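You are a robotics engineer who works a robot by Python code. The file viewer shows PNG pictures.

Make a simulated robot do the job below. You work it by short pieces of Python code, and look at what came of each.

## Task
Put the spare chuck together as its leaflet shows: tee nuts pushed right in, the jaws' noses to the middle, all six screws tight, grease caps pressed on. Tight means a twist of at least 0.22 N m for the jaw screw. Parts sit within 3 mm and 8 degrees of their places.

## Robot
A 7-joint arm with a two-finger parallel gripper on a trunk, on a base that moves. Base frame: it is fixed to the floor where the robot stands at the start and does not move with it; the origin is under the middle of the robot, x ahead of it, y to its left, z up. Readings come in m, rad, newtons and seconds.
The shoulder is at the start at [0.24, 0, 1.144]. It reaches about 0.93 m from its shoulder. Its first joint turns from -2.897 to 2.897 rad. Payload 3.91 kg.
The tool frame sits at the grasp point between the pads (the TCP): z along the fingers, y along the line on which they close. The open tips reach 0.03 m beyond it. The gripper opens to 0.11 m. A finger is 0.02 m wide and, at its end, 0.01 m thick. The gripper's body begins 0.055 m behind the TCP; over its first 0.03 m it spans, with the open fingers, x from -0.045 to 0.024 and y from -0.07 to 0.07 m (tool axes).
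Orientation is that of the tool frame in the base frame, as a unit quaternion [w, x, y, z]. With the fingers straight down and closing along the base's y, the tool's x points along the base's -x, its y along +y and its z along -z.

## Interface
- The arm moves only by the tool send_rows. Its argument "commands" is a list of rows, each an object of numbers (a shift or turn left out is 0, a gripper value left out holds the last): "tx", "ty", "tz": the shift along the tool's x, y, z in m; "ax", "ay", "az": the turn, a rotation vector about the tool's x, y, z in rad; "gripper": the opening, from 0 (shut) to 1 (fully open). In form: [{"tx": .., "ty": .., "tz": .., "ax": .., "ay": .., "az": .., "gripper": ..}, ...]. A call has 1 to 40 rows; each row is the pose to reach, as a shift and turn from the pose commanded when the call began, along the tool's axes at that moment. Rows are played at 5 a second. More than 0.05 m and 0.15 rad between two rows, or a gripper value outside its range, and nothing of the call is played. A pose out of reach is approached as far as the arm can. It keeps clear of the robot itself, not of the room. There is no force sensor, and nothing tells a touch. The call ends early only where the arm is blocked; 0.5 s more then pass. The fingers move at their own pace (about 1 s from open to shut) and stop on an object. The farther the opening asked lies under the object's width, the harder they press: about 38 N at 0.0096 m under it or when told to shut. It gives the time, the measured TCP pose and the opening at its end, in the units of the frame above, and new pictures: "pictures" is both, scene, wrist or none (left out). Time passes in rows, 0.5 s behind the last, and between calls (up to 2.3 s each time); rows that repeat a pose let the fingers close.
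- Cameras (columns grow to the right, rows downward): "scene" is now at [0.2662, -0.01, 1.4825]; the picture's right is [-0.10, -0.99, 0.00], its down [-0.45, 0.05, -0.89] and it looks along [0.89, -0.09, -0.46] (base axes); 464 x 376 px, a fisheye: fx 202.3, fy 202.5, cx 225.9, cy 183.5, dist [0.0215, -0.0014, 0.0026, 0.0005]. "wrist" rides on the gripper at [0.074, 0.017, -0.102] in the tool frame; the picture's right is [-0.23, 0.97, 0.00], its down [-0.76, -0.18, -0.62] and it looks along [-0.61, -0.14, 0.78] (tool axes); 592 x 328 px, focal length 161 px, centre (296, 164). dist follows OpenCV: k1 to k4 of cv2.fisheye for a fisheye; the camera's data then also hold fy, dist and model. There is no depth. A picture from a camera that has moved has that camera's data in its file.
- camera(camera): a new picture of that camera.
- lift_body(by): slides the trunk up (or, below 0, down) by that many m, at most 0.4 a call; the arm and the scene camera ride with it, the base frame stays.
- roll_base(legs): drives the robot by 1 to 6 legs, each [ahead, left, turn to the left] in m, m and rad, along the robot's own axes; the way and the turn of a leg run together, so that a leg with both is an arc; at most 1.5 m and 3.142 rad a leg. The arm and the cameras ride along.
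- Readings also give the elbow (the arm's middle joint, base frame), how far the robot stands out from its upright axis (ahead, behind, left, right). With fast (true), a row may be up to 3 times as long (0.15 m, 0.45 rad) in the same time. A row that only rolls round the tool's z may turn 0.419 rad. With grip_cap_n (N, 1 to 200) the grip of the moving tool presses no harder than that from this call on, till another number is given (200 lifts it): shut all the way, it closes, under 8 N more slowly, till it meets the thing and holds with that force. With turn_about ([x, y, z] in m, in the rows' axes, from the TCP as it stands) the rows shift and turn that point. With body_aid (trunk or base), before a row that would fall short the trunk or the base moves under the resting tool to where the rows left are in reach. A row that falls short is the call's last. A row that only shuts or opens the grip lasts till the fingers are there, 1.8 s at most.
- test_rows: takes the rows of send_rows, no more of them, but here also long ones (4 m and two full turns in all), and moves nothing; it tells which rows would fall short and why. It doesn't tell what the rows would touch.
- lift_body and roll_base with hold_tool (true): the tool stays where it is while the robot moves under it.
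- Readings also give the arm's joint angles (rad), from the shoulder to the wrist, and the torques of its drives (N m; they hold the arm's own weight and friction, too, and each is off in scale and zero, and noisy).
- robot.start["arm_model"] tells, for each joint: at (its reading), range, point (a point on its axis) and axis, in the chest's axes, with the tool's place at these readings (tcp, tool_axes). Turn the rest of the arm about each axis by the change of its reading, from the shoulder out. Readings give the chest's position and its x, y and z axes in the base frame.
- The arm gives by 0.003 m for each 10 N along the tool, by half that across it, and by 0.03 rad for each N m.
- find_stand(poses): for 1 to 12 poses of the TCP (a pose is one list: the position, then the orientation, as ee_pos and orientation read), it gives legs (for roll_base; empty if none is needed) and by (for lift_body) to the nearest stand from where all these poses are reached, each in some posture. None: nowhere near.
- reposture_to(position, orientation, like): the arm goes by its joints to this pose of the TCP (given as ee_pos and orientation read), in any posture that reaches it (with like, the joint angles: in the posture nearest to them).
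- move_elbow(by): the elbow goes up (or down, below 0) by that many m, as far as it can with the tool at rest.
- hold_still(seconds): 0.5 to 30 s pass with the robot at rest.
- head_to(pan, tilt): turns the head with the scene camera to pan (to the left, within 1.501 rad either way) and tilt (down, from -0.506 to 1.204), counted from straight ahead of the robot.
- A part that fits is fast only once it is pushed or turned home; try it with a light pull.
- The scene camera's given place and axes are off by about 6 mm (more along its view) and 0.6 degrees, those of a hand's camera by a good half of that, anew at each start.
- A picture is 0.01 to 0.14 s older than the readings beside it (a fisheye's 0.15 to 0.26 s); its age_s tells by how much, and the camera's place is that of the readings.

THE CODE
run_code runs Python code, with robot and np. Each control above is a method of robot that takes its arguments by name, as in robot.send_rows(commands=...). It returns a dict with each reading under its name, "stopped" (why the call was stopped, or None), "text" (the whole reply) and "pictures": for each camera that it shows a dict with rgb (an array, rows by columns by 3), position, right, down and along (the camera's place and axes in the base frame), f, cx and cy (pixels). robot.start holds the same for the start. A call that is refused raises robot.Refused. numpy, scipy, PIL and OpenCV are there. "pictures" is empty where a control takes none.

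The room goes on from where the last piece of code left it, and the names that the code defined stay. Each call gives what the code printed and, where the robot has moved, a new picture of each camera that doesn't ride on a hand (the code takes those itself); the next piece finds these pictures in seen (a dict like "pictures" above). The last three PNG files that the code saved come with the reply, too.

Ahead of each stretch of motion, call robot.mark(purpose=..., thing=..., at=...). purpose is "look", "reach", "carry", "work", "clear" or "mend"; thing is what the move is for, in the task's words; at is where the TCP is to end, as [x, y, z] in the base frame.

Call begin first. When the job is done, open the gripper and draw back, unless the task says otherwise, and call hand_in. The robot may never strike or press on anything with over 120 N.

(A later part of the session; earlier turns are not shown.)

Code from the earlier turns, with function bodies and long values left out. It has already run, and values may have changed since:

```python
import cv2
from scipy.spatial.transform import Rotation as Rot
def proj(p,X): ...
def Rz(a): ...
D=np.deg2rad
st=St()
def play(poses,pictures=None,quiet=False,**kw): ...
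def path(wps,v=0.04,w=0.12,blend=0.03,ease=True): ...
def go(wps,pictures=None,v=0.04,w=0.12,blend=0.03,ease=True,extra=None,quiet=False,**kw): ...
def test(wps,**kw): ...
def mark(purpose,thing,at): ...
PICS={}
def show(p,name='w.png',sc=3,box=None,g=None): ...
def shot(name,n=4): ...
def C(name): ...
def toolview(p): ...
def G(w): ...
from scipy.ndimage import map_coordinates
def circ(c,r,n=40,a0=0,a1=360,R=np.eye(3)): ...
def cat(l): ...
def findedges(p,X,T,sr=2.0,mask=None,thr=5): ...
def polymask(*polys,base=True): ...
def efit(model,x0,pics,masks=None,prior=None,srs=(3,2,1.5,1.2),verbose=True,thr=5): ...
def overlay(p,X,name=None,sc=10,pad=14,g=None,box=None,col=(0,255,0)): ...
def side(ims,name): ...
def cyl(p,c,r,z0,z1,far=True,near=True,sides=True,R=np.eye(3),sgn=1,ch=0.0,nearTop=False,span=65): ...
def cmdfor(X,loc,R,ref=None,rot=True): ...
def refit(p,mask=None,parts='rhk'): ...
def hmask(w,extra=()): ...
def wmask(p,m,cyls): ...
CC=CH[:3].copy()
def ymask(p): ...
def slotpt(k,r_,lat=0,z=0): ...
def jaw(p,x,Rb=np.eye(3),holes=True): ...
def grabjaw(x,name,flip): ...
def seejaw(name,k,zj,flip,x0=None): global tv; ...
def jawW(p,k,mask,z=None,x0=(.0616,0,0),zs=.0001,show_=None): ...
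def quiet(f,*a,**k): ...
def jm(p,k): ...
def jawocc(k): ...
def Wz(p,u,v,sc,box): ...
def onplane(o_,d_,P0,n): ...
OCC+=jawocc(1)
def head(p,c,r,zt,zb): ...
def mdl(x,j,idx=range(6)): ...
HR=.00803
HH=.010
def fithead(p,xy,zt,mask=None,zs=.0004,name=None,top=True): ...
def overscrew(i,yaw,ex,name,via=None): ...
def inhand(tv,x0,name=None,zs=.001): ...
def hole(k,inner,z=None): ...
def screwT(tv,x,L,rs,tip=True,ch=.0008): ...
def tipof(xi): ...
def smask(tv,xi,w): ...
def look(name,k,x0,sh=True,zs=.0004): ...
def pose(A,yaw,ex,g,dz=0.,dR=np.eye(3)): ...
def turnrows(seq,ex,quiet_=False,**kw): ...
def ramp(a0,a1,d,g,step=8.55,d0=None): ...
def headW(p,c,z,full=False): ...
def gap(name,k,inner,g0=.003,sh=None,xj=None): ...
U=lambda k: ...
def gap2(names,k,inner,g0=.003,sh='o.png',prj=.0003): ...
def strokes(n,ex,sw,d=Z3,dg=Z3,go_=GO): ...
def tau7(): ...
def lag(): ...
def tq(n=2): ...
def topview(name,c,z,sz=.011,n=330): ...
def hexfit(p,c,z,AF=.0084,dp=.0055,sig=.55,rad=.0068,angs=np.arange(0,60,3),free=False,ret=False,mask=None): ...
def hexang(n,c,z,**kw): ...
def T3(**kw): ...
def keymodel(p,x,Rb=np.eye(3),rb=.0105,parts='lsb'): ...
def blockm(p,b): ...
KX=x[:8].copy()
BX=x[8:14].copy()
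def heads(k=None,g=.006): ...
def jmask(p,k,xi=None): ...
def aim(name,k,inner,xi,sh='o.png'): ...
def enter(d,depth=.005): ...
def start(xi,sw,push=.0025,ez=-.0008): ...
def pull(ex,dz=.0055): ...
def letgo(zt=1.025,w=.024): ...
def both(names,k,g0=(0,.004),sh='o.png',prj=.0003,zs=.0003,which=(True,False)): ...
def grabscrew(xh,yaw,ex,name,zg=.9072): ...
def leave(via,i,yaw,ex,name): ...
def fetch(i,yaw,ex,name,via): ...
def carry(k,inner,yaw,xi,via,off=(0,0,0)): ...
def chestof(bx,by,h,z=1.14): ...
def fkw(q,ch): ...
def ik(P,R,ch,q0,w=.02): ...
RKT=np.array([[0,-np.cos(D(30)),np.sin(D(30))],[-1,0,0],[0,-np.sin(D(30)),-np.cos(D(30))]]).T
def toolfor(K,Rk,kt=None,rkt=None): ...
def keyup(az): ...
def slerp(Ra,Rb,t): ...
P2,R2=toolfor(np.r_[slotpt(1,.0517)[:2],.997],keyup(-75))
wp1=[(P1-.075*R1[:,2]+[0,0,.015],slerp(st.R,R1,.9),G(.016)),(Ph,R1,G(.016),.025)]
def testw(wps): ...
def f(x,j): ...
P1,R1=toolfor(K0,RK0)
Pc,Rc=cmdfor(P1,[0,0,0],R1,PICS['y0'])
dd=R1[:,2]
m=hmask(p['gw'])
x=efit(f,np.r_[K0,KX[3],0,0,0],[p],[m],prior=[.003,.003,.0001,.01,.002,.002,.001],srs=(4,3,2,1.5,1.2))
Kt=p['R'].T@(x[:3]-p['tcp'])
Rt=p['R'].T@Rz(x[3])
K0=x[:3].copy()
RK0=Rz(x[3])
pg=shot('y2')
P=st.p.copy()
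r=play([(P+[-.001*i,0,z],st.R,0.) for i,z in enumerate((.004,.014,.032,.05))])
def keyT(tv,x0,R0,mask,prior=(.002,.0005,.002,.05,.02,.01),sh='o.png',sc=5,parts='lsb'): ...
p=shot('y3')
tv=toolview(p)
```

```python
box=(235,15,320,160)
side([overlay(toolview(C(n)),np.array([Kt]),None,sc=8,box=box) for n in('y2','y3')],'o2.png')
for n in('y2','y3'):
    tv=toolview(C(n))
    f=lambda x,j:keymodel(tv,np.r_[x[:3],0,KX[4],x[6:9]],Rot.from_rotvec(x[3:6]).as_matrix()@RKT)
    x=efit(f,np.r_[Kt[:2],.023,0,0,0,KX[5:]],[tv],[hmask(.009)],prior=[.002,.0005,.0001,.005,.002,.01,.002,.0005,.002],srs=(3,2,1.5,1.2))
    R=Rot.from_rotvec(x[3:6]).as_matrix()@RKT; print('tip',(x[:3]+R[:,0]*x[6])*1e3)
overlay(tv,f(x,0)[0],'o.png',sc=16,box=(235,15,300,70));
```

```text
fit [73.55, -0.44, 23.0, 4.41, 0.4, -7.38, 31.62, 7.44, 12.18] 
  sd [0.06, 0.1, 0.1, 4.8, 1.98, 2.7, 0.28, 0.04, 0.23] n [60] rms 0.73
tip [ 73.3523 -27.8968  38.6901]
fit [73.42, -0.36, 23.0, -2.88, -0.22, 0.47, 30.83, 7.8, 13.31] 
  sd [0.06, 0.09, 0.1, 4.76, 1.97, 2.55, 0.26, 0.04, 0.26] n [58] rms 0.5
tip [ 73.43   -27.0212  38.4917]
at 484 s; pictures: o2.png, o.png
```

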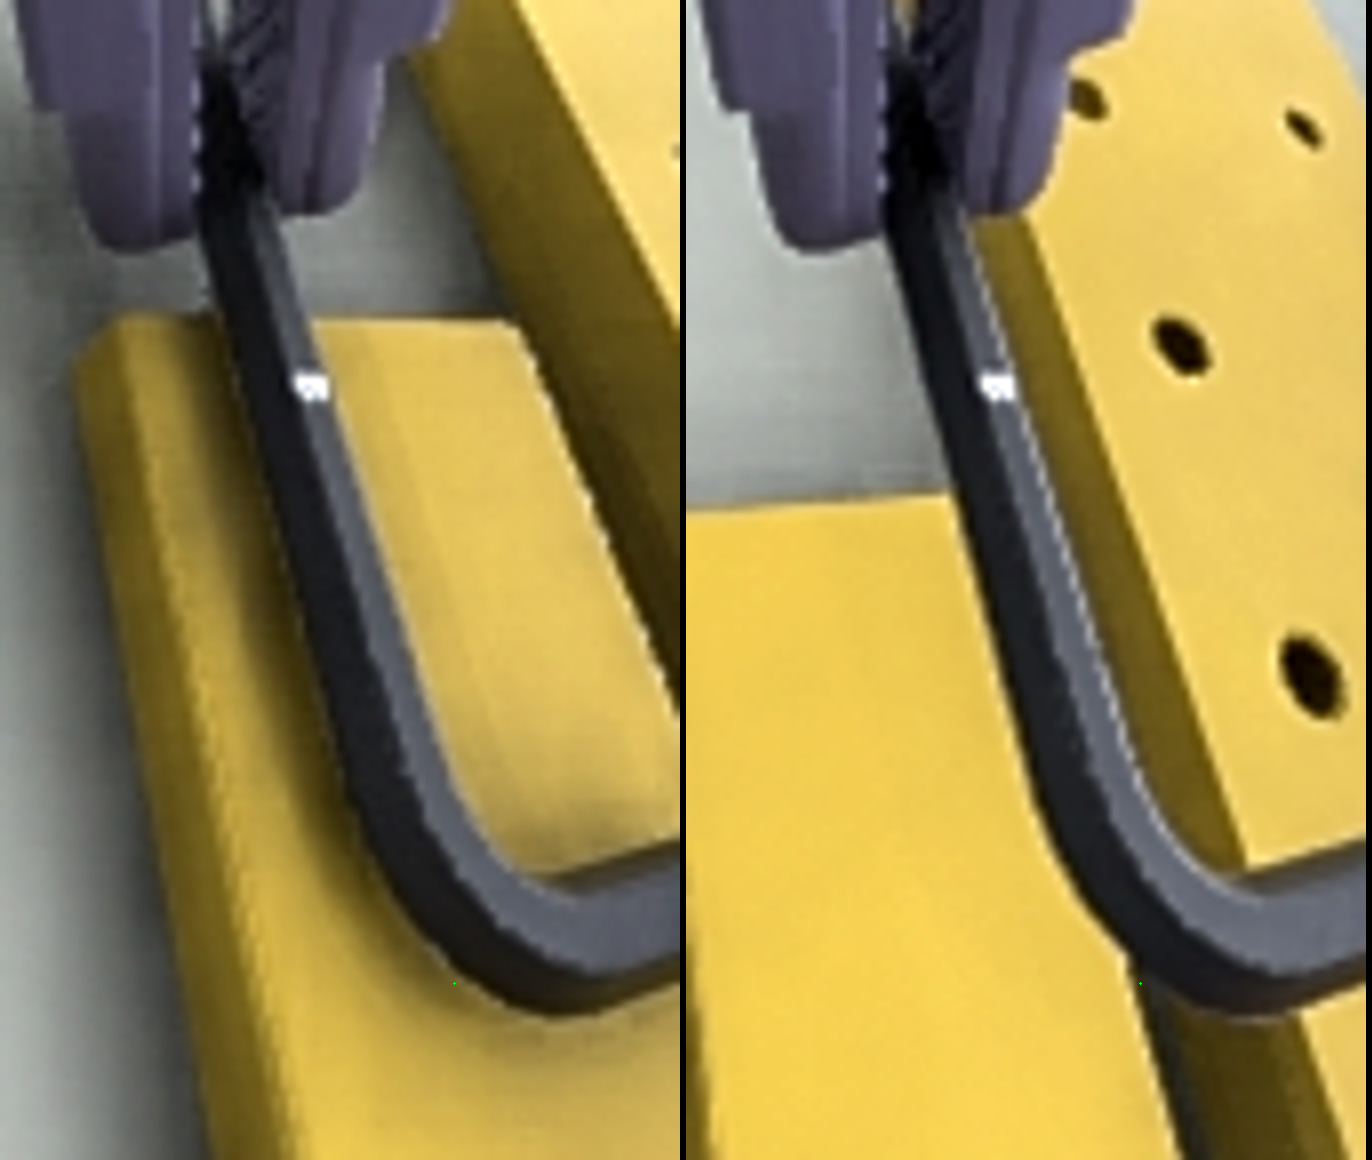

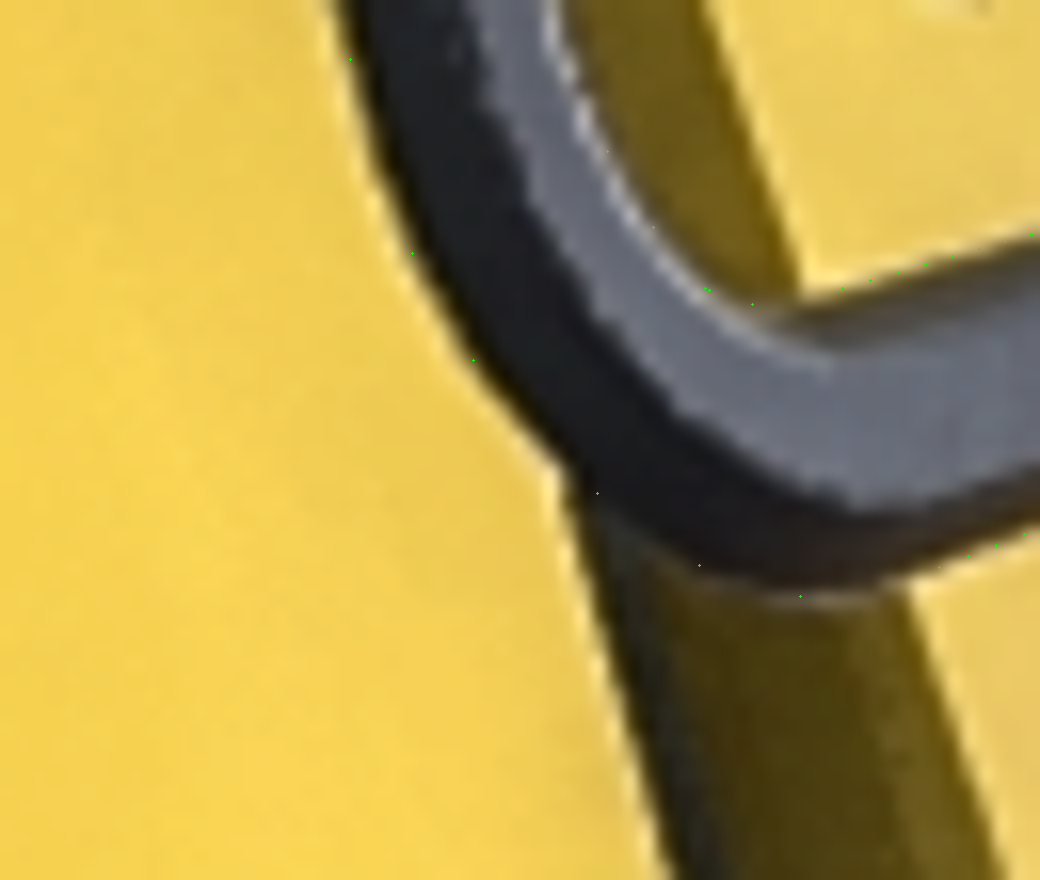

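```python
KX[5:8]=.0313,.0078,.0131
kt=np.array([.0734,-.0004,.023]); rkt=RKT.copy(); tipT=kt+rkt[:,0]*KX[5]
SOCK=np.r_[slotpt(1,.0517,.0002)[:2],.9712]; AZ=-80.
P2,R2=toolfor(SOCK+[0,0,KX[5]+.009],keyup(AZ),kt,rkt)
BODY=np.array([[x,y,z] for x in(-.045,.024) for y in(-.07,0,.07) for z in(-.055,-.085)]+[[x,y,z] for x in(.055,.1) for y in(-.01,.045) for z in(-.09,-.13)]+[[x,y,.03] for x in(-.01,.01) for y in(-.016,.016)])
def clear(poses,extra=()):
    pts=np.vstack([BODY,*extra]) if len(extra) else BODY; worst=(9,None)
    for i,(P,R,g) in enumerate(poses):
        X=P+pts@R.T; rr=np.linalg.norm(X[:,:2]-CC[:2],axis=1)
        top=np.where(rr<.048,.982,np.where(rr<.095,.977,np.where(X[:,1]<-.1,.93,.877)))
        j=np.argmin(X[:,2]-top)
        if X[j,2]-top[j]<worst[0]: worst=(round(X[j,2]-top[j],4),i,pts[j],X[j])
    print('least clearance',worst)
wp=[(np.array([.735,.27,1.03]),slerp(R1,R2,.15),0.),(np.array([.69,.12,1.10]),slerp(R1,R2,.6),0.),(P2+[-.005,0,.05],R2,0.),(P2,R2,0.,.02)]
ps_=path(wp,.04,.13,.04,True); print(len(ps_)); clear(ps_[:-3],[kt,tipT]); clear(ps_[-1:]); test(wp)
```

```text
28
least clearance (np.float64(0.0397), 0, array([0.01 , 0.016, 0.03 ]), array([0.7662, 0.3125, 0.9167]))
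least clearance (np.float64(0.0175), 0, array([ 0.01 , -0.016,  0.03 ]), array([ 0.7092, -0.0508,  0.9945]))
every row is in reach
at 484 s; pictures: scene
```

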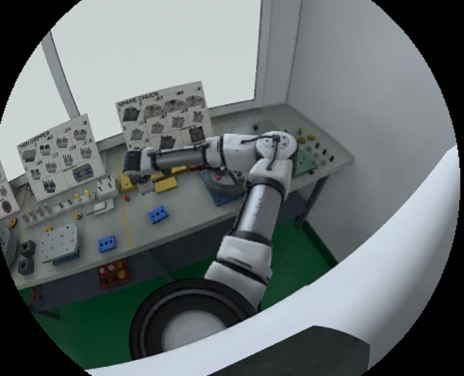

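```python
go(wp,w=.13,blend=.04)
p=shot('y4'); show(p,'w.png')
tv=toolview(p); Kw=keymodel(tv,np.r_[kt,0,KX[4:]],rkt)[0]@p['R'].T+p['tcp']
overlay(p,np.vstack([Kw[48:],circ(SOCK,HR)[0],circ(SOCK,.0045,18)[0]]),'o.png',sc=14,pad=16);
```

```text
t 490.4 pos [ 0.6924 -0.0635  1.0226] err mm [-0.8  0.3 -0.7] rot err deg [-0.05  0.06 -0.19] grip 0.0068 stopped None
   q [1.965, 1.093, -1.321, 2.058, 1.321, -0.951, 1.473] tau [-0.08, 9.75, 10.2, 2.15, 0.07, 1.49, 0.02] elbow [0.1828, -0.0889, 0.9915]
y4 tcp(cam) [ 0.6943 -0.0644  1.0228] minus cmd mm [ 1.1 -0.6 -0.6] deg [-0.19  0.16 -0.1 ]
at 490 s; pictures: scene, w.png
```

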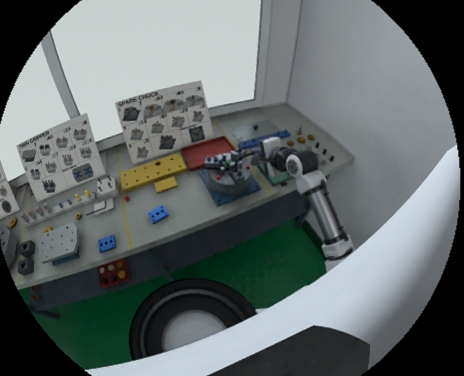

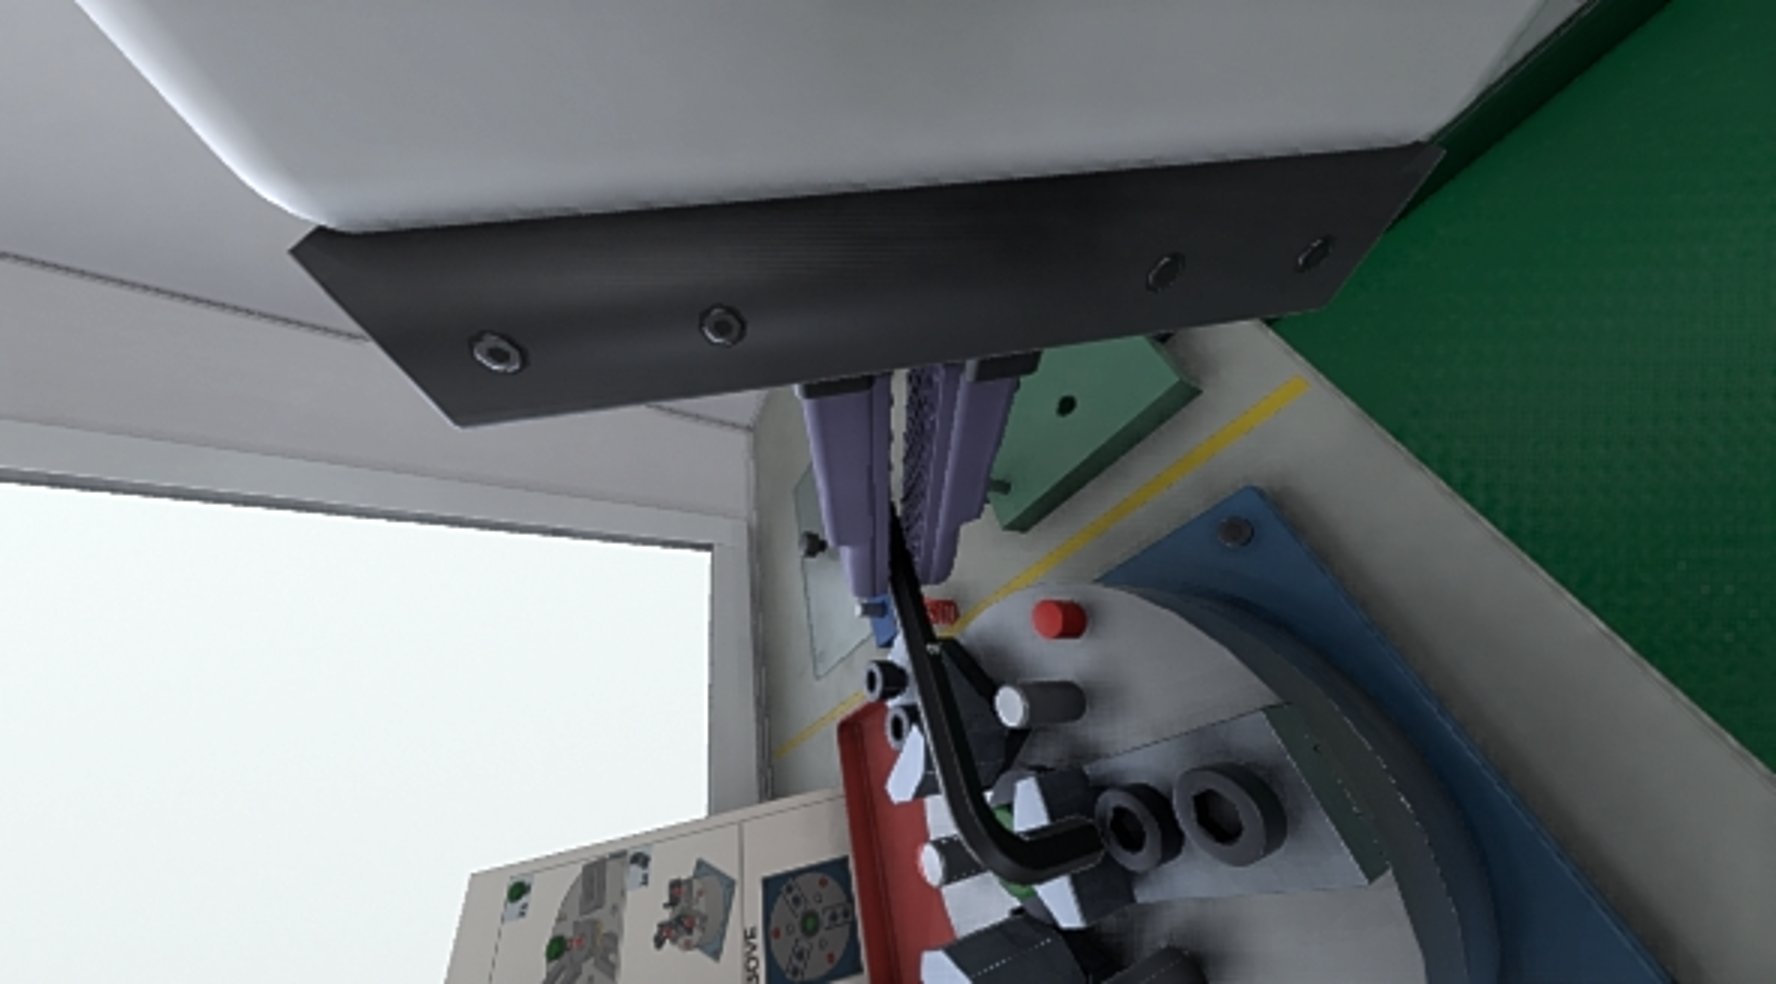

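```python
p=shot('y4',8)
KB=(180,22,275,90)
def socketfit(p,c0,z,sh=None,kmask=None):
    m=polymask() if kmask is None else kmask
    f=lambda x,j:cat([circ([x[0],x[1],z],HR-.0003,36),cyl(p,x[:2],HR,z,z-HH,far=False,span=45)])
    c=efit(f,c0[:2],[p],[m],prior=[.003,.003],srs=(3,2,1.5,1.2))
    a,cf,dx=hexfit(p,c,z,AF=.00825,dp=.0055,sig=.48,angs=np.arange(0,60,5),rad=.0064,mask=m)
    print('head',c,'hex',round(a,1),round(cf,2),'socket offset',dx*1e3); return c,a,dx,f(c,0)[0]
def keymask(tv,kt,rkt,pad=.0048):
    m=polymask()
    for a,b in((kt+rkt[:,0]*.003,kt+rkt[:,0]*(KX[5]+.0003)),(kt+rkt[:,1]*.003,kt+rkt[:,1]*KX[4])):
        t=(b-a)/np.linalg.norm(b-a); n=np.cross(t,rkt[:,2]); Rr=np.stack([n,rkt[:,2],t],1)
        pts=np.vstack([circ(a,pad,12,R=Rr)[0],circ(b,pad,12,R=Rr)[0]])
        cv2.fillConvexPoly(m,cv2.convexHull(np.round(proj(tv,pts)).astype(np.int32)),0)
    return m
tv=toolview(p); km=keymask(tv,kt,rkt)
p=refit(p,wmask(p,km&hmask(.009),OCC+heads()),'r')
c,a,dx,Xh=socketfit(p,SOCK,.9712,kmask=km)
Kw=keymodel(tv,np.r_[kt,0,KX[4:]],rkt,parts='sb')[0]@p['R'].T+p['tcp']
T=p['tcp']+p['R']@tipT; print('socket - tip',(np.r_[c+dx*.5,.9712]-T)*1e3,'short leg dir',p['R']@rkt[:,0],'long az',np.rad2deg(np.arctan2(*(p['R']@rkt[:,1])[1::-1])))
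overlay(p,np.vstack([Kw,Xh]),'o.png',sc=16,box=KB,g=2.8);
```

```text
y4 tcp(cam) [ 0.6943 -0.0644  1.0228] minus cmd mm [ 1.1 -0.6 -0.6] deg [-0.19  0.16 -0.1 ]
chuck seen minus model mm [-2.36 -0.49 -1.  ] deg -0.0
   true tcp [ 0.6967 -0.0639  1.0238] minus cmd mm [ 3.47 -0.12  0.42]
fit [700.07, 11.46] 
  sd [0.05, 0.03] n [60] rms 1.08
head [0.7001 0.0115] hex 20.1 0.05 socket offset [-0.5542  0.0761]
socket - tip [-3.5903 -0.1774 -9.1549] short leg dir [-0.0027 -0.0033 -1.    ] long az -80.1045308417208
at 490 s; pictures: o.png
```

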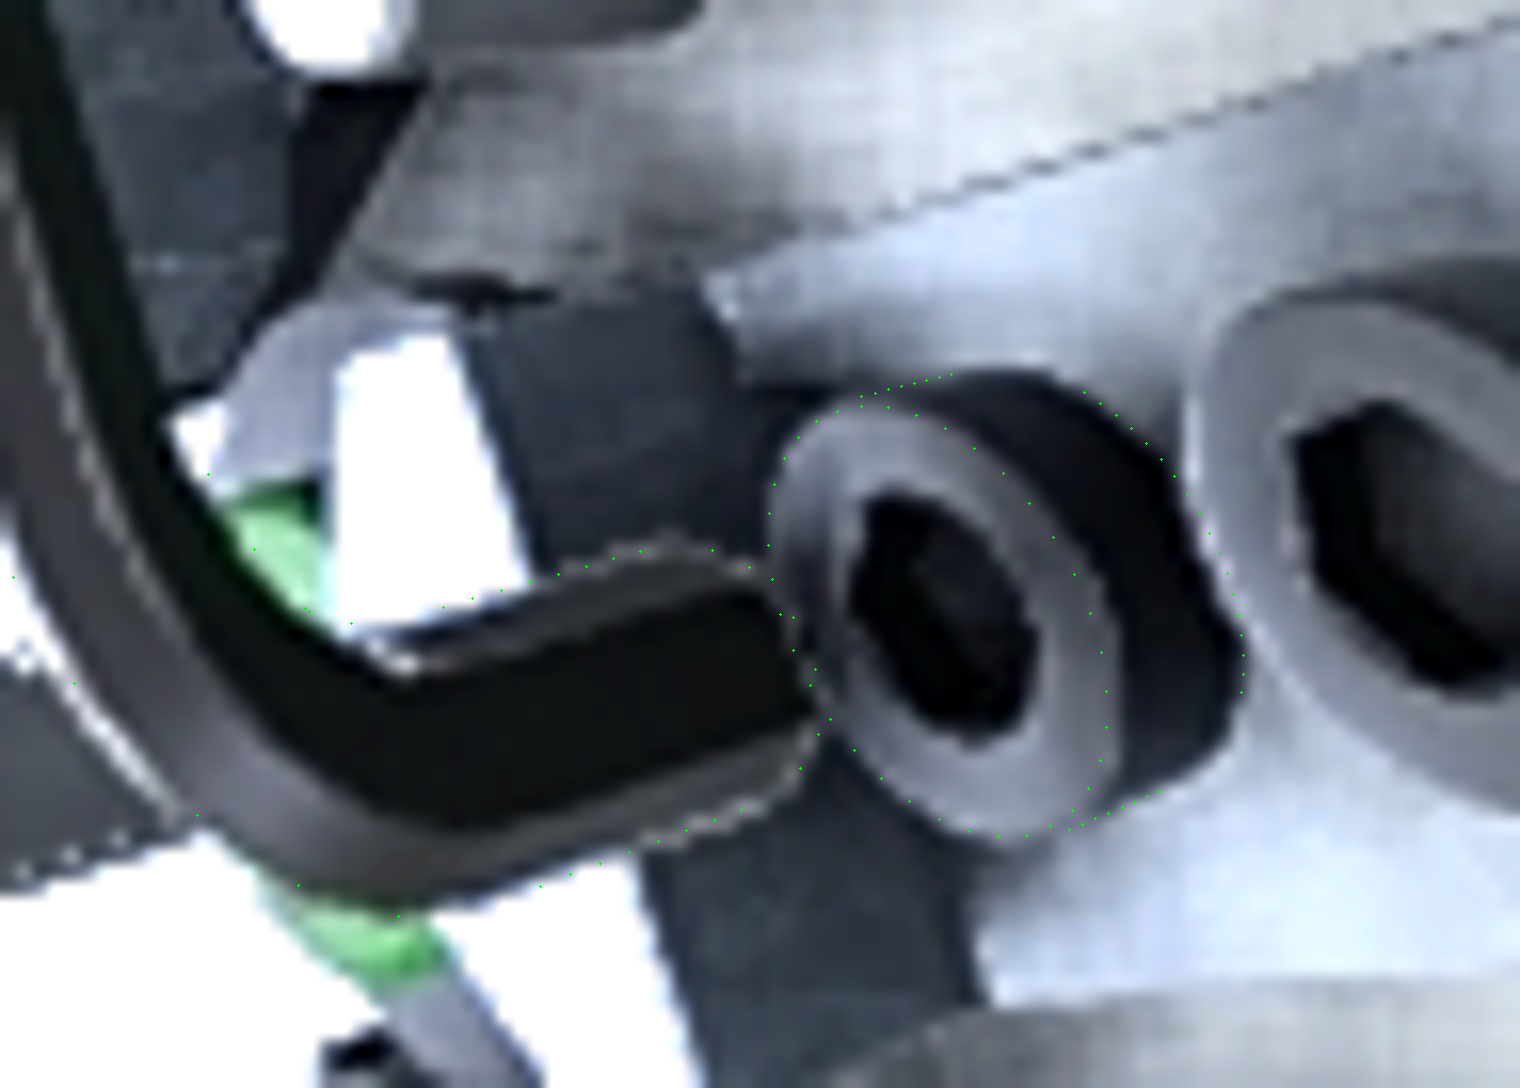

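```python
def rect(p,c,z,sz=.0095,n=570,g=4.,gam=.8,a=None):
    g_=np.linspace(sz,-sz,n); X,Y=np.meshgrid(g_,g_,indexing='ij')
    uv=proj(p,np.stack([c[0]+X.ravel(),c[1]+Y.ravel(),np.full(n*n,z)],1))
    im=np.stack([map_coordinates(p['rgb'][...,c_].astype(float),[uv[:,1],uv[:,0]],order=3,mode='nearest') for c_ in range(3)],-1).reshape(n,n,3)
    im=(np.clip(im*g/255,0,1)**gam*255).astype(np.uint8)
    if a is not None:
        for k in range(6):
            t=D(a+30+60*k); x_,y_=.00476*np.cos(t),.00476*np.sin(t); cv2.circle(im,(int((sz-y_)/(2*sz)*n),int((sz-x_)/(2*sz)*n)),3,(0,255,0),-1)
    return im
def hexedge(p,c,z,mask=None,r0=.0043):
    "angle of the socket's flats from its rim's sixth harmonic"
    th=D(np.arange(0,360,5.)); rr=np.linspace(.0028,.0062,35); g=p['rgb'].astype(float).mean(-1)
    X=np.stack([c[0]+np.cos(th)[:,None]*rr,c[1]+np.sin(th)[:,None]*rr,np.full((len(th),len(rr)),z)],-1)
    uv=proj(p,X.reshape(-1,3)); I=map_coordinates(g,[uv[:,1],uv[:,0]],order=3).reshape(len(th),-1)
    lo=I[:,:6].mean(1); hi=np.median(I[:,-6:],1); re=np.full(len(th),np.nan)
    for i in range(len(th)):
        k=np.argmax(I[i]>(lo[i]+hi[i])/2)
        if k>0 and hi[i]-lo[i]>8: re[i]=np.interp((lo[i]+hi[i])/2,I[i,k-1:k+1],rr[k-1:k+1])
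    ok=np.isfinite(re)
    if mask is not None:
        e=uv.reshape(len(th),-1,2)[:,-8].round().astype(int); ok&=mask[e[:,1],e[:,0]]>0
    A=np.stack([np.ones_like(th)]+[f(k*th) for k in(1,2,6) for f in(np.cos,np.sin)],1)
    w=np.linalg.lstsq(A[ok],re[ok],rcond=None)[0]
    a=(np.rad2deg(np.arctan2(w[6],w[5]))/6+30)%60
    return round(a,1),np.round(np.array([np.hypot(w[5],w[6]),w[0],w[1],w[2]])*1e3,2),int(ok.sum())
print(hexedge(p,c,.9712,km))
co=quiet(efit,lambda x,j:circ([x[0],x[1],.9758],HR-.0003,36),slotpt(1,.0767)[:2],[p],None,prior=[.003,.003]); print(co,hexedge(p,co,.9758))
p2=quiet(refit,C('s2g'),jmask(C('s2g'),1)&hmask(PICS['s2g']['gw']),'rk'); c2=quiet(efit,lambda x,j:headW(p2,x,.9712),SOCK[:2],[p2],None,prior=[.001,.001],srs=(2,1.5,1.2)); print(hexedge(p2,c2,.9712))
side([rect(p,c+dx,.9712,a=20),rect(p,co,.9758,a=38),rect(p2,c2,.9712,g=2.5,a=20)],'o.png')
```

```text
(np.float64(14.8), array([ 0.11,  4.29, -0.64,  0.1 ]), 65)
[0.675  0.0088] (np.float64(49.7), array([ 0.13,  4.32,  0.29, -0.03]), 72)
(np.float64(22.1), array([ 0.1 ,  4.33, -0.38,  0.5 ]), 72)
at 490 s; pictures: o.png
```

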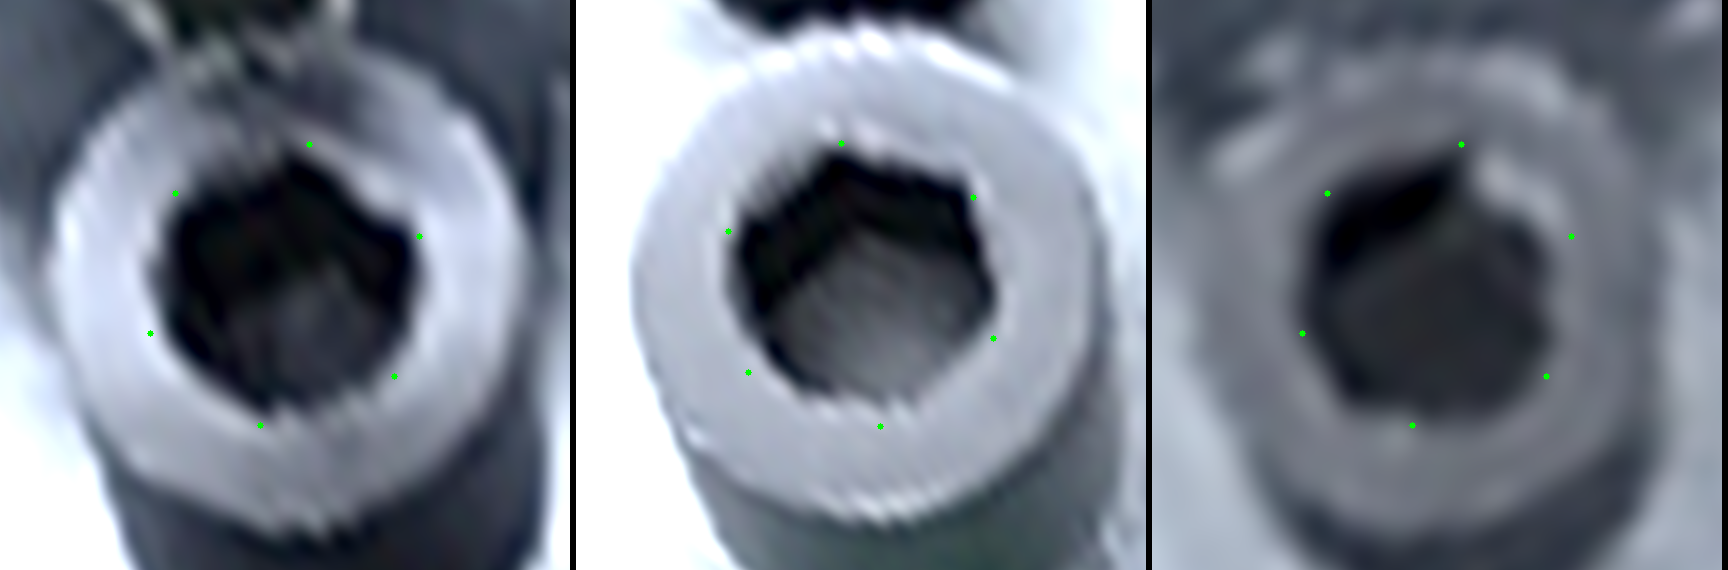

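```python
def movetip(d,dyaw,n=None,g=0.,tip=None,**kw):
    "shift the key's tip by d and turn about the upright through it"
    tip=tipT if tip is None else tip
    T0=st.p+st.R@tip; R0=st.R.copy(); n=n or max(2,int(np.ceil(abs(dyaw)/6))); out=[]
    for i in range(1,n+1):
        R=Rz(D(dyaw*i/n))@R0; out.append((T0+np.array(d)*i/n-R@tip,R,g))
    return play(out,**kw)
def keylook(name,z=.9712,n=6,box=KB,c0=None):
    global kt,rkt
    p=shot(name,n); tv=toolview(p); km=keymask(tv,kt,rkt)
    p=refit(p,wmask(p,km&hmask(.009),OCC+heads()),'r')
    f=lambda x,j:cat([circ([x[0],x[1],z],HR-.0003,36),cyl(p,x[:2],HR,z,z-HH,far=False,span=45)])
    c=efit(f,(SOCK if c0 is None else c0)[:2],[p],[km],prior=[.003,.003],srs=(3,2,1.5,1.2))
    fk_=lambda x,j:keymodel(tv,np.r_[kt+x[:3],0,KX[4:]],Rot.from_rotvec(x[3:6]).as_matrix()@rkt,parts='lsb')
    x=quiet(efit,fk_,np.zeros(6),[tv],[hmask(.009)],prior=[.001,.002,.0002,.02,.002,.03],srs=(3,2,1.5,1.2)); print('key moved in hand',np.round(x*1e3,2))
    T=p['tcp']+p['R']@tipT; print('socket - tip',np.round((np.r_[c,z]-T)*1e3,2),'long az',np.rad2deg(np.arctan2(*(p['R']@rkt[:,1])[1::-1])).round(1))
    Kw=keymodel(tv,np.r_[kt,0,KX[4:]],rkt,parts='sb')[0]@p['R'].T+p['tcp']
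    overlay(p,np.vstack([Kw,f(c,0)[0]]),'o.png',sc=16,box=box,g=2.8); return p,np.r_[c,z]-T
movetip([-.0036,-.0002,-.006],15)
p,d=keylook('y5')
```

```text
t 492.2 pos [ 0.7102 -0.0636  1.0166] err mm [ 0.8 -0.5 -0.7] rot err deg [ 0.13  0.11 -0.12] grip 0.0068 stopped None
   q [1.873, 1.101, -1.265, 1.864, 1.651, -1.026, 1.065] tau [0.71, 10.32, 10.8, 2.29, 0.54, 1.24, -0.04] elbow [0.2117, -0.0947, 0.9931]
y5 tcp(cam) [ 0.7099 -0.0646  1.0145] minus cmd mm [ 0.4 -1.5 -2.9] deg [ 0.11  0.16 -0.08]
chuck seen minus model mm [-1.38 -0.98 -0.43] deg 0.0
   true tcp [ 0.7113 -0.0636  1.0149] minus cmd mm [ 1.82 -0.51 -2.46]
fit [699.52, 11.81] 
  sd [0.09, 0.06] n [29] rms 1.24
key moved in hand [ 0.36  0.2  -0.09 12.5   0.71 -8.09]
socket - tip [ 1.42  0.46 -0.72] long az -65.1
at 492 s; pictures: scene, o.png
```

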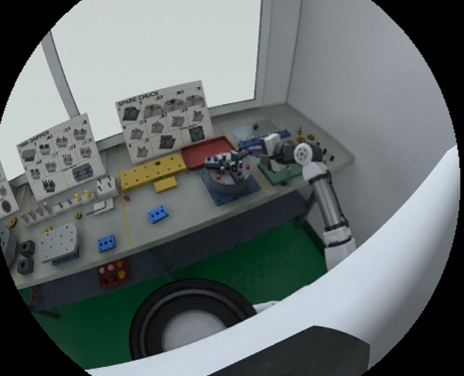

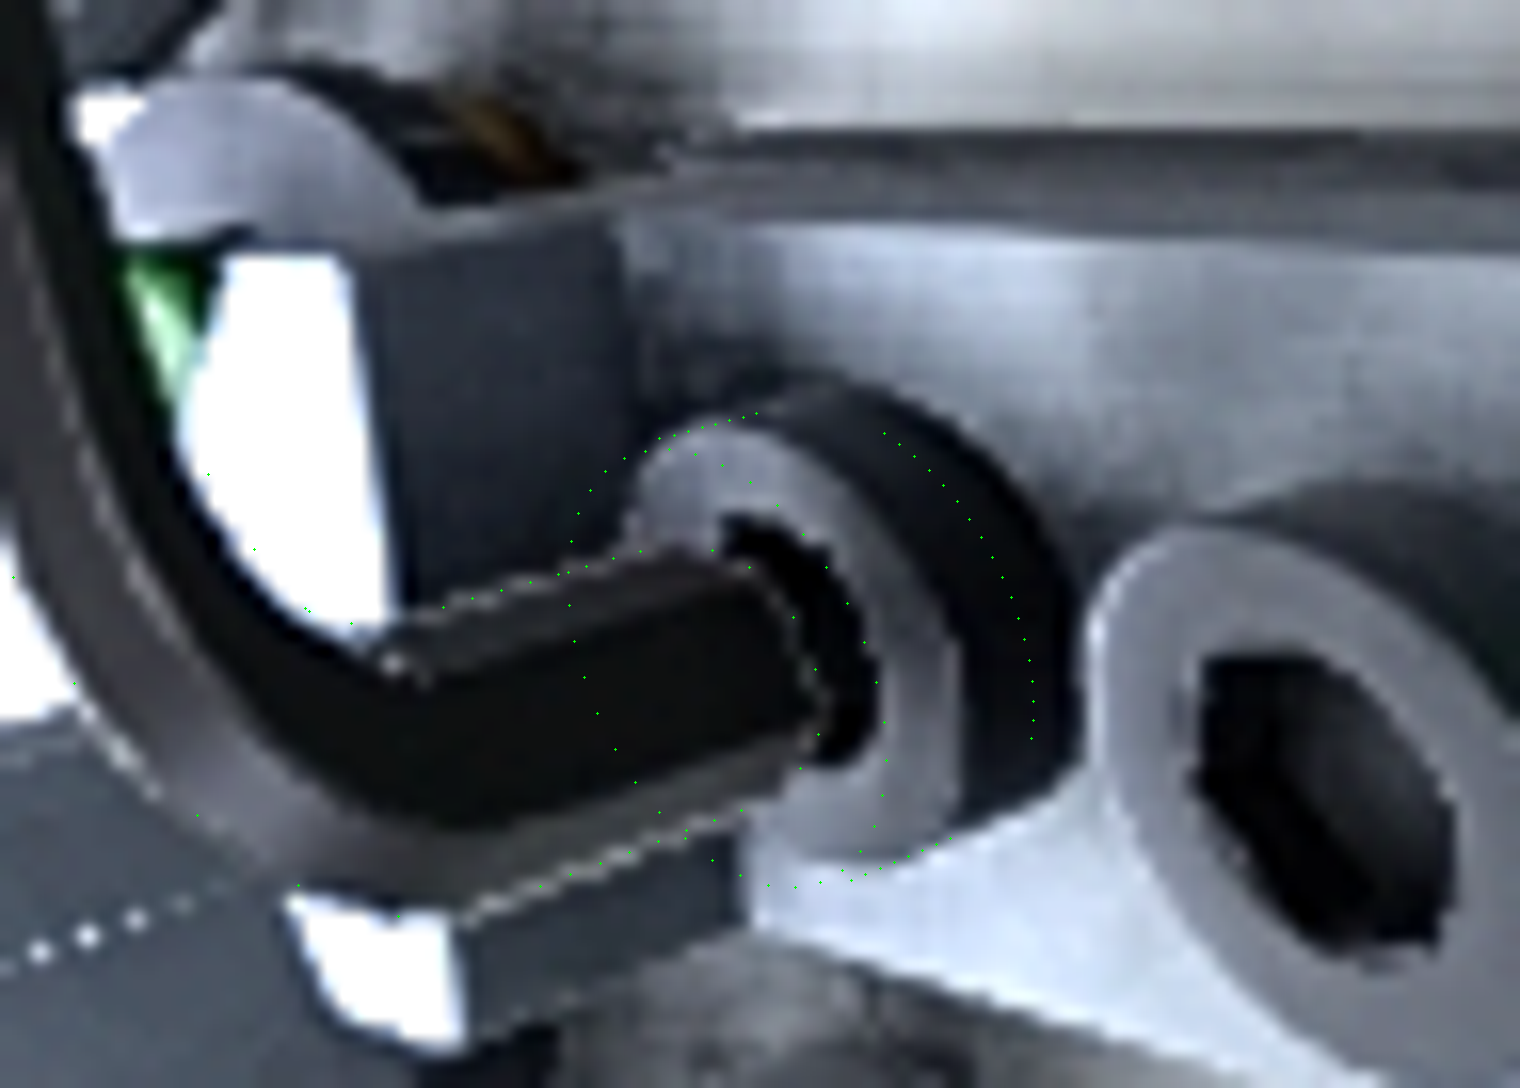

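```python
def keylook(name,z=.9712,n=6,box=KB,take=True,dz=0.):
    if take: shot(name,n); PICS[name]['ee']=np.array(st.r['ee_pos'])
    p=C(name); tv=toolview(p); km=keymask(tv,kt,rkt)
    sh=np.array([0,0,PICS[name]['ee'][2]+dz-p['tcp'][2]]); p['tcp']=p['tcp']+sh; p['position']=p['position']+sh
    T=p['tcp']+p['R']@tipT
    f=lambda x,j:cat([circ([x[0],x[1],z],HR-.0003,36),cyl(p,x[:2],HR,z,z-HH,far=False,span=45),circ([x[0],x[1],z],.00445,24)])
    def score(c):
        X,Tt=f(c,0); e,n_,ok=findedges(p,X,Tt,1.2,km); d=np.abs(((proj(p,X)-e)*n_).sum(1)); return (np.exp(-d**2/.5)*ok).sum()
    cand=[T[:2]+[a,b] for a in np.arange(-.005,.0051,.001) for b in np.arange(-.003,.0031,.001)]
    c=max(cand,key=score); c=efit(f,c,[p],[km],prior=[.003,.003],srs=(1.5,1.5,1.2))
    fk_=lambda x,j:keymodel(tv,np.r_[kt+x[:3],0,KX[4:]],Rot.from_rotvec(x[3:6]).as_matrix()@rkt,parts='lsb')
    x=quiet(efit,fk_,np.zeros(6),[tv],[hmask(.009)],prior=[.001,.002,.0002,.02,.002,.03],srs=(3,2,1.5,1.2)); print('key moved in hand',np.round(x*1e3,2))
    d=np.r_[c,z]-T; l=p['R']@rkt[:,1]; nrm=p['R']@rkt[:,2]
    print('socket - tip',np.round(d*1e3,2),'along long leg %.2f'%(d@l*1e3),'toward the hand %.2f'%(d@nrm*1e3),'long az',np.rad2deg(np.arctan2(l[1],l[0])).round(1))
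    Kw=keymodel(tv,np.r_[kt,0,KX[4:]],rkt,parts='sb')[0]@p['R'].T+p['tcp']
    overlay(p,np.vstack([Kw,f(c,0)[0]]),'o.png',sc=16,box=box,g=2.8); return p,d
PICS['y5']['ee']=np.array(st.r['ee_pos'])
p,d=keylook('y5',take=False)
```

```text
fit [696.37, 9.81] 
  sd [0.05, 0.03] n [69] rms 1.03
key moved in hand [ 0.36  0.2  -0.09 12.5   0.71 -8.09]
socket - tip [-0.35 -0.56 -2.43] along long leg 0.37 toward the hand 0.55 long az -65.1
at 492 s; pictures: o.png
```

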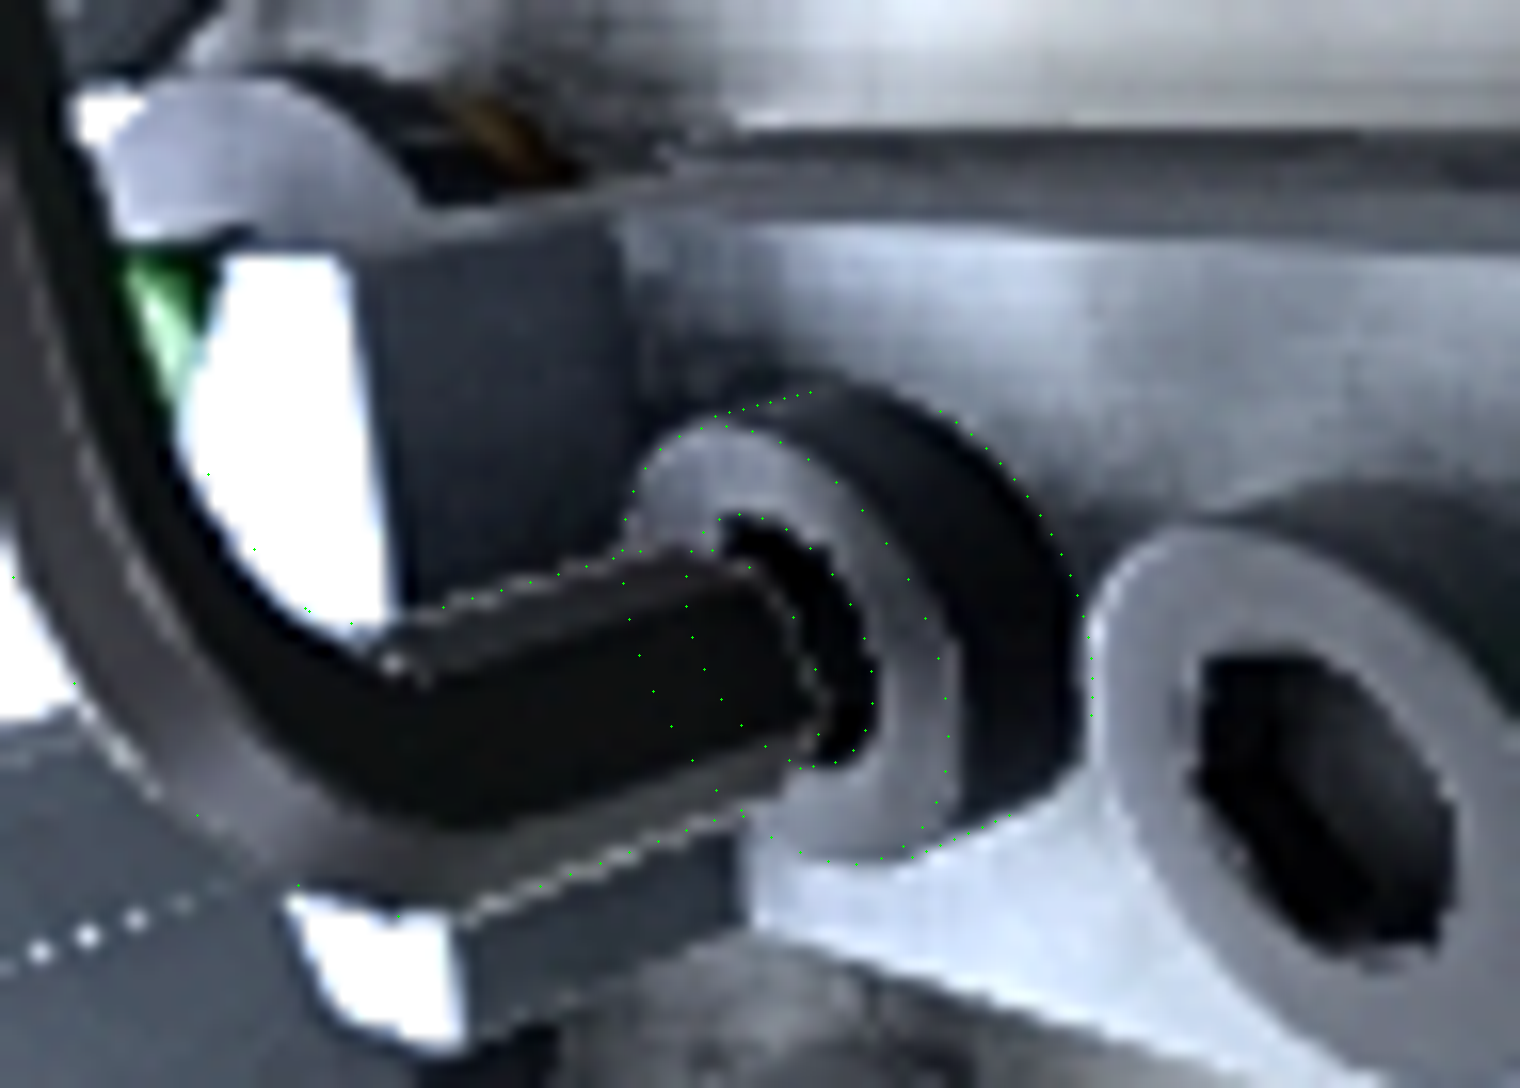

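```python
P=st.p+[-.0003,-.0007,0]
play([(P+[0,0,-z],st.R,0.) for z in(.0007,.0026,.0045)])
p,d=keylook('y6')
```

```text
t 493.2 pos [ 0.711  -0.0636  1.0119] err mm [ 1.9  0.2 -0.9] rot err deg [ 0.13  0.11 -0.12] grip 0.0068 stopped None
   q [1.874, 1.093, -1.272, 1.862, 1.646, -1.025, 1.058] tau [0.54, 10.26, 10.01, 2.25, 0.41, 1.32, -0.05] elbow [0.2134, -0.0928, 0.9872]
y6 tcp(cam) [ 0.71   -0.0645  1.0099] minus cmd mm [ 0.8 -0.7 -2.9] deg [ 0.2   0.15 -0.09]
fit [696.43, 9.95] 
  sd [0.05, 0.04] n [52] rms 1.03
key moved in hand [-0.54  0.91  0.05 24.82  0.1  20.2 ]
socket - tip [-0.42 -0.59  2.15] along long leg 0.35 toward the hand 0.63 long az -65.1
at 493 s; pictures: scene, o.png
```

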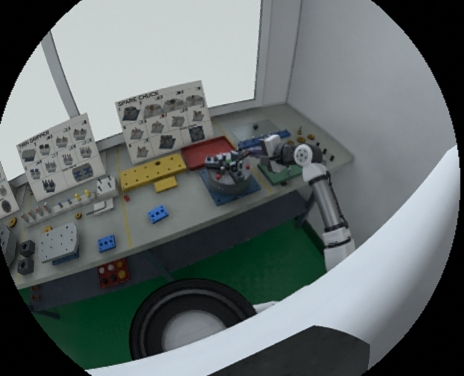

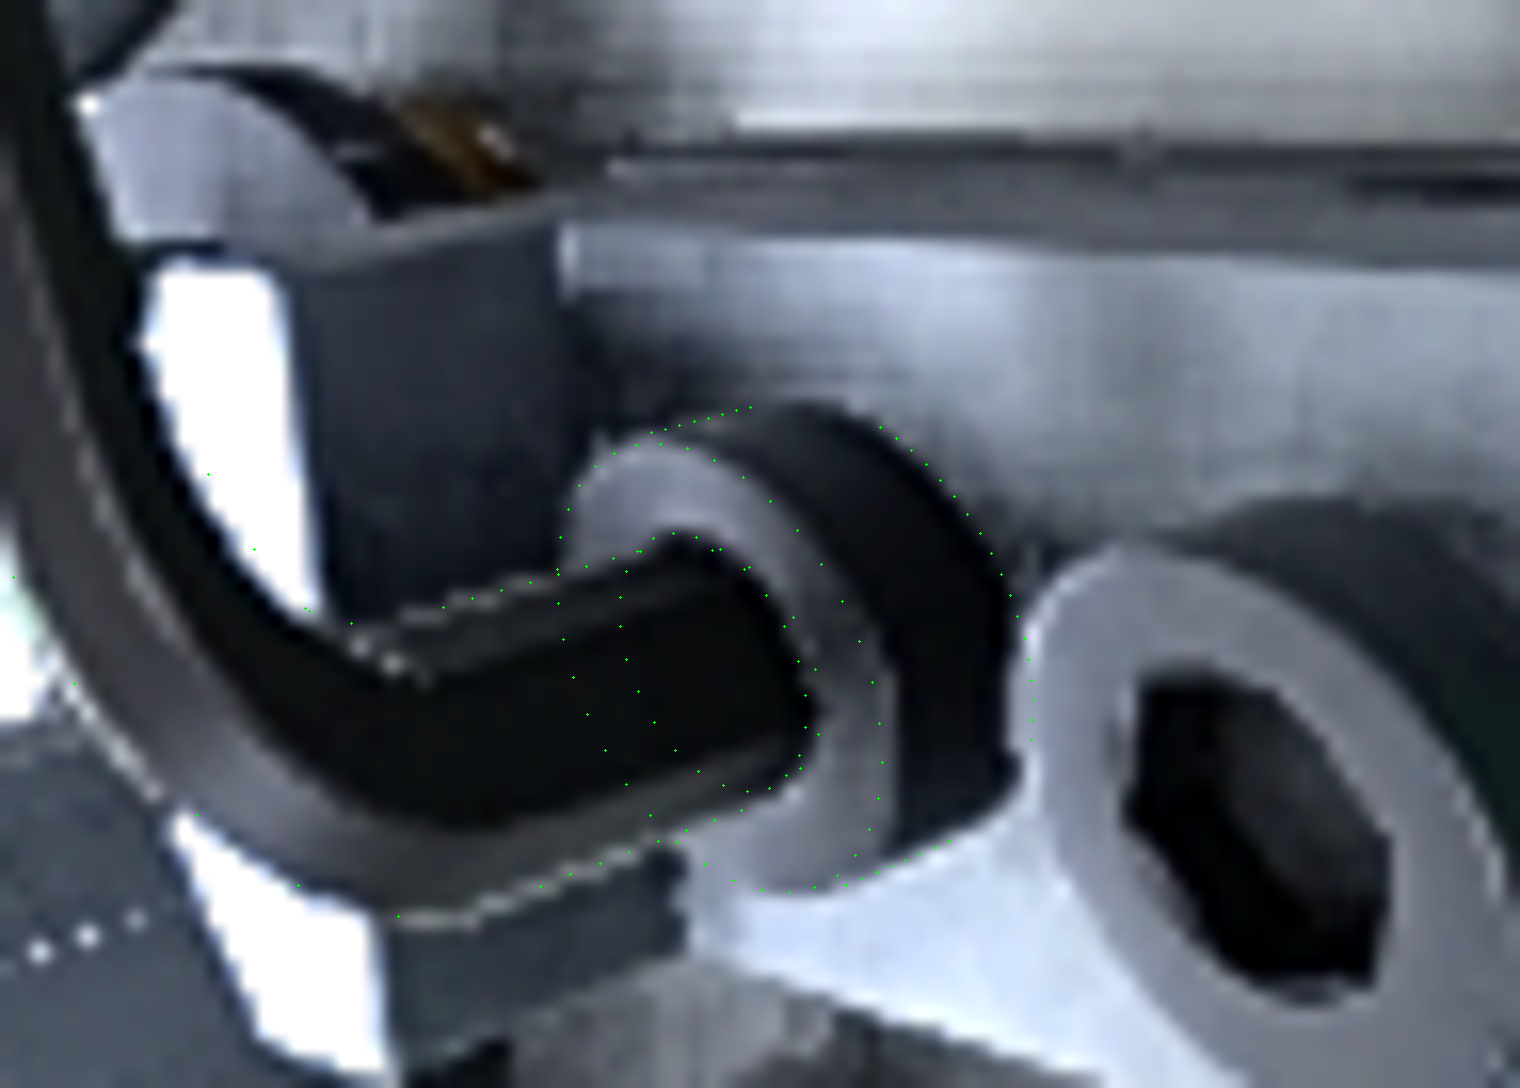

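```python
P=st.p+[-.0003,-.0004,0]
play([(P+[0,0,-z],st.R,0.) for z in(.0015,.003)])
p,d=keylook('y7')
```

```text
t 494.0 pos [ 0.7098 -0.0649  1.0101] err mm [ 1.  -0.7  0.3] rot err deg [ 0.4  -0.06 -0.17] grip 0.0068 stopped None
   q [1.876, 1.087, -1.274, 1.861, 1.644, -1.023, 1.054] tau [1.1, 10.4, 10.31, 2.62, 0.23, 1.28, -0.1] elbow [0.2126, -0.0916, 0.9873]
y7 tcp(cam) [ 0.7103 -0.0653  1.0086] minus cmd mm [ 1.4 -1.1 -1.3] deg [ 0.22  0.01 -0.26]
fit [697.58, 9.93] 
  sd [0.06, 0.04] n [47] rms 1.12
key moved in hand [-0.32  0.7   0.16 72.42  0.08 15.1 ]
socket - tip [0.14 0.13 3.96] along long leg -0.07 toward the hand -0.19 long az -65.3
at 494 s; pictures: scene, o.png
```

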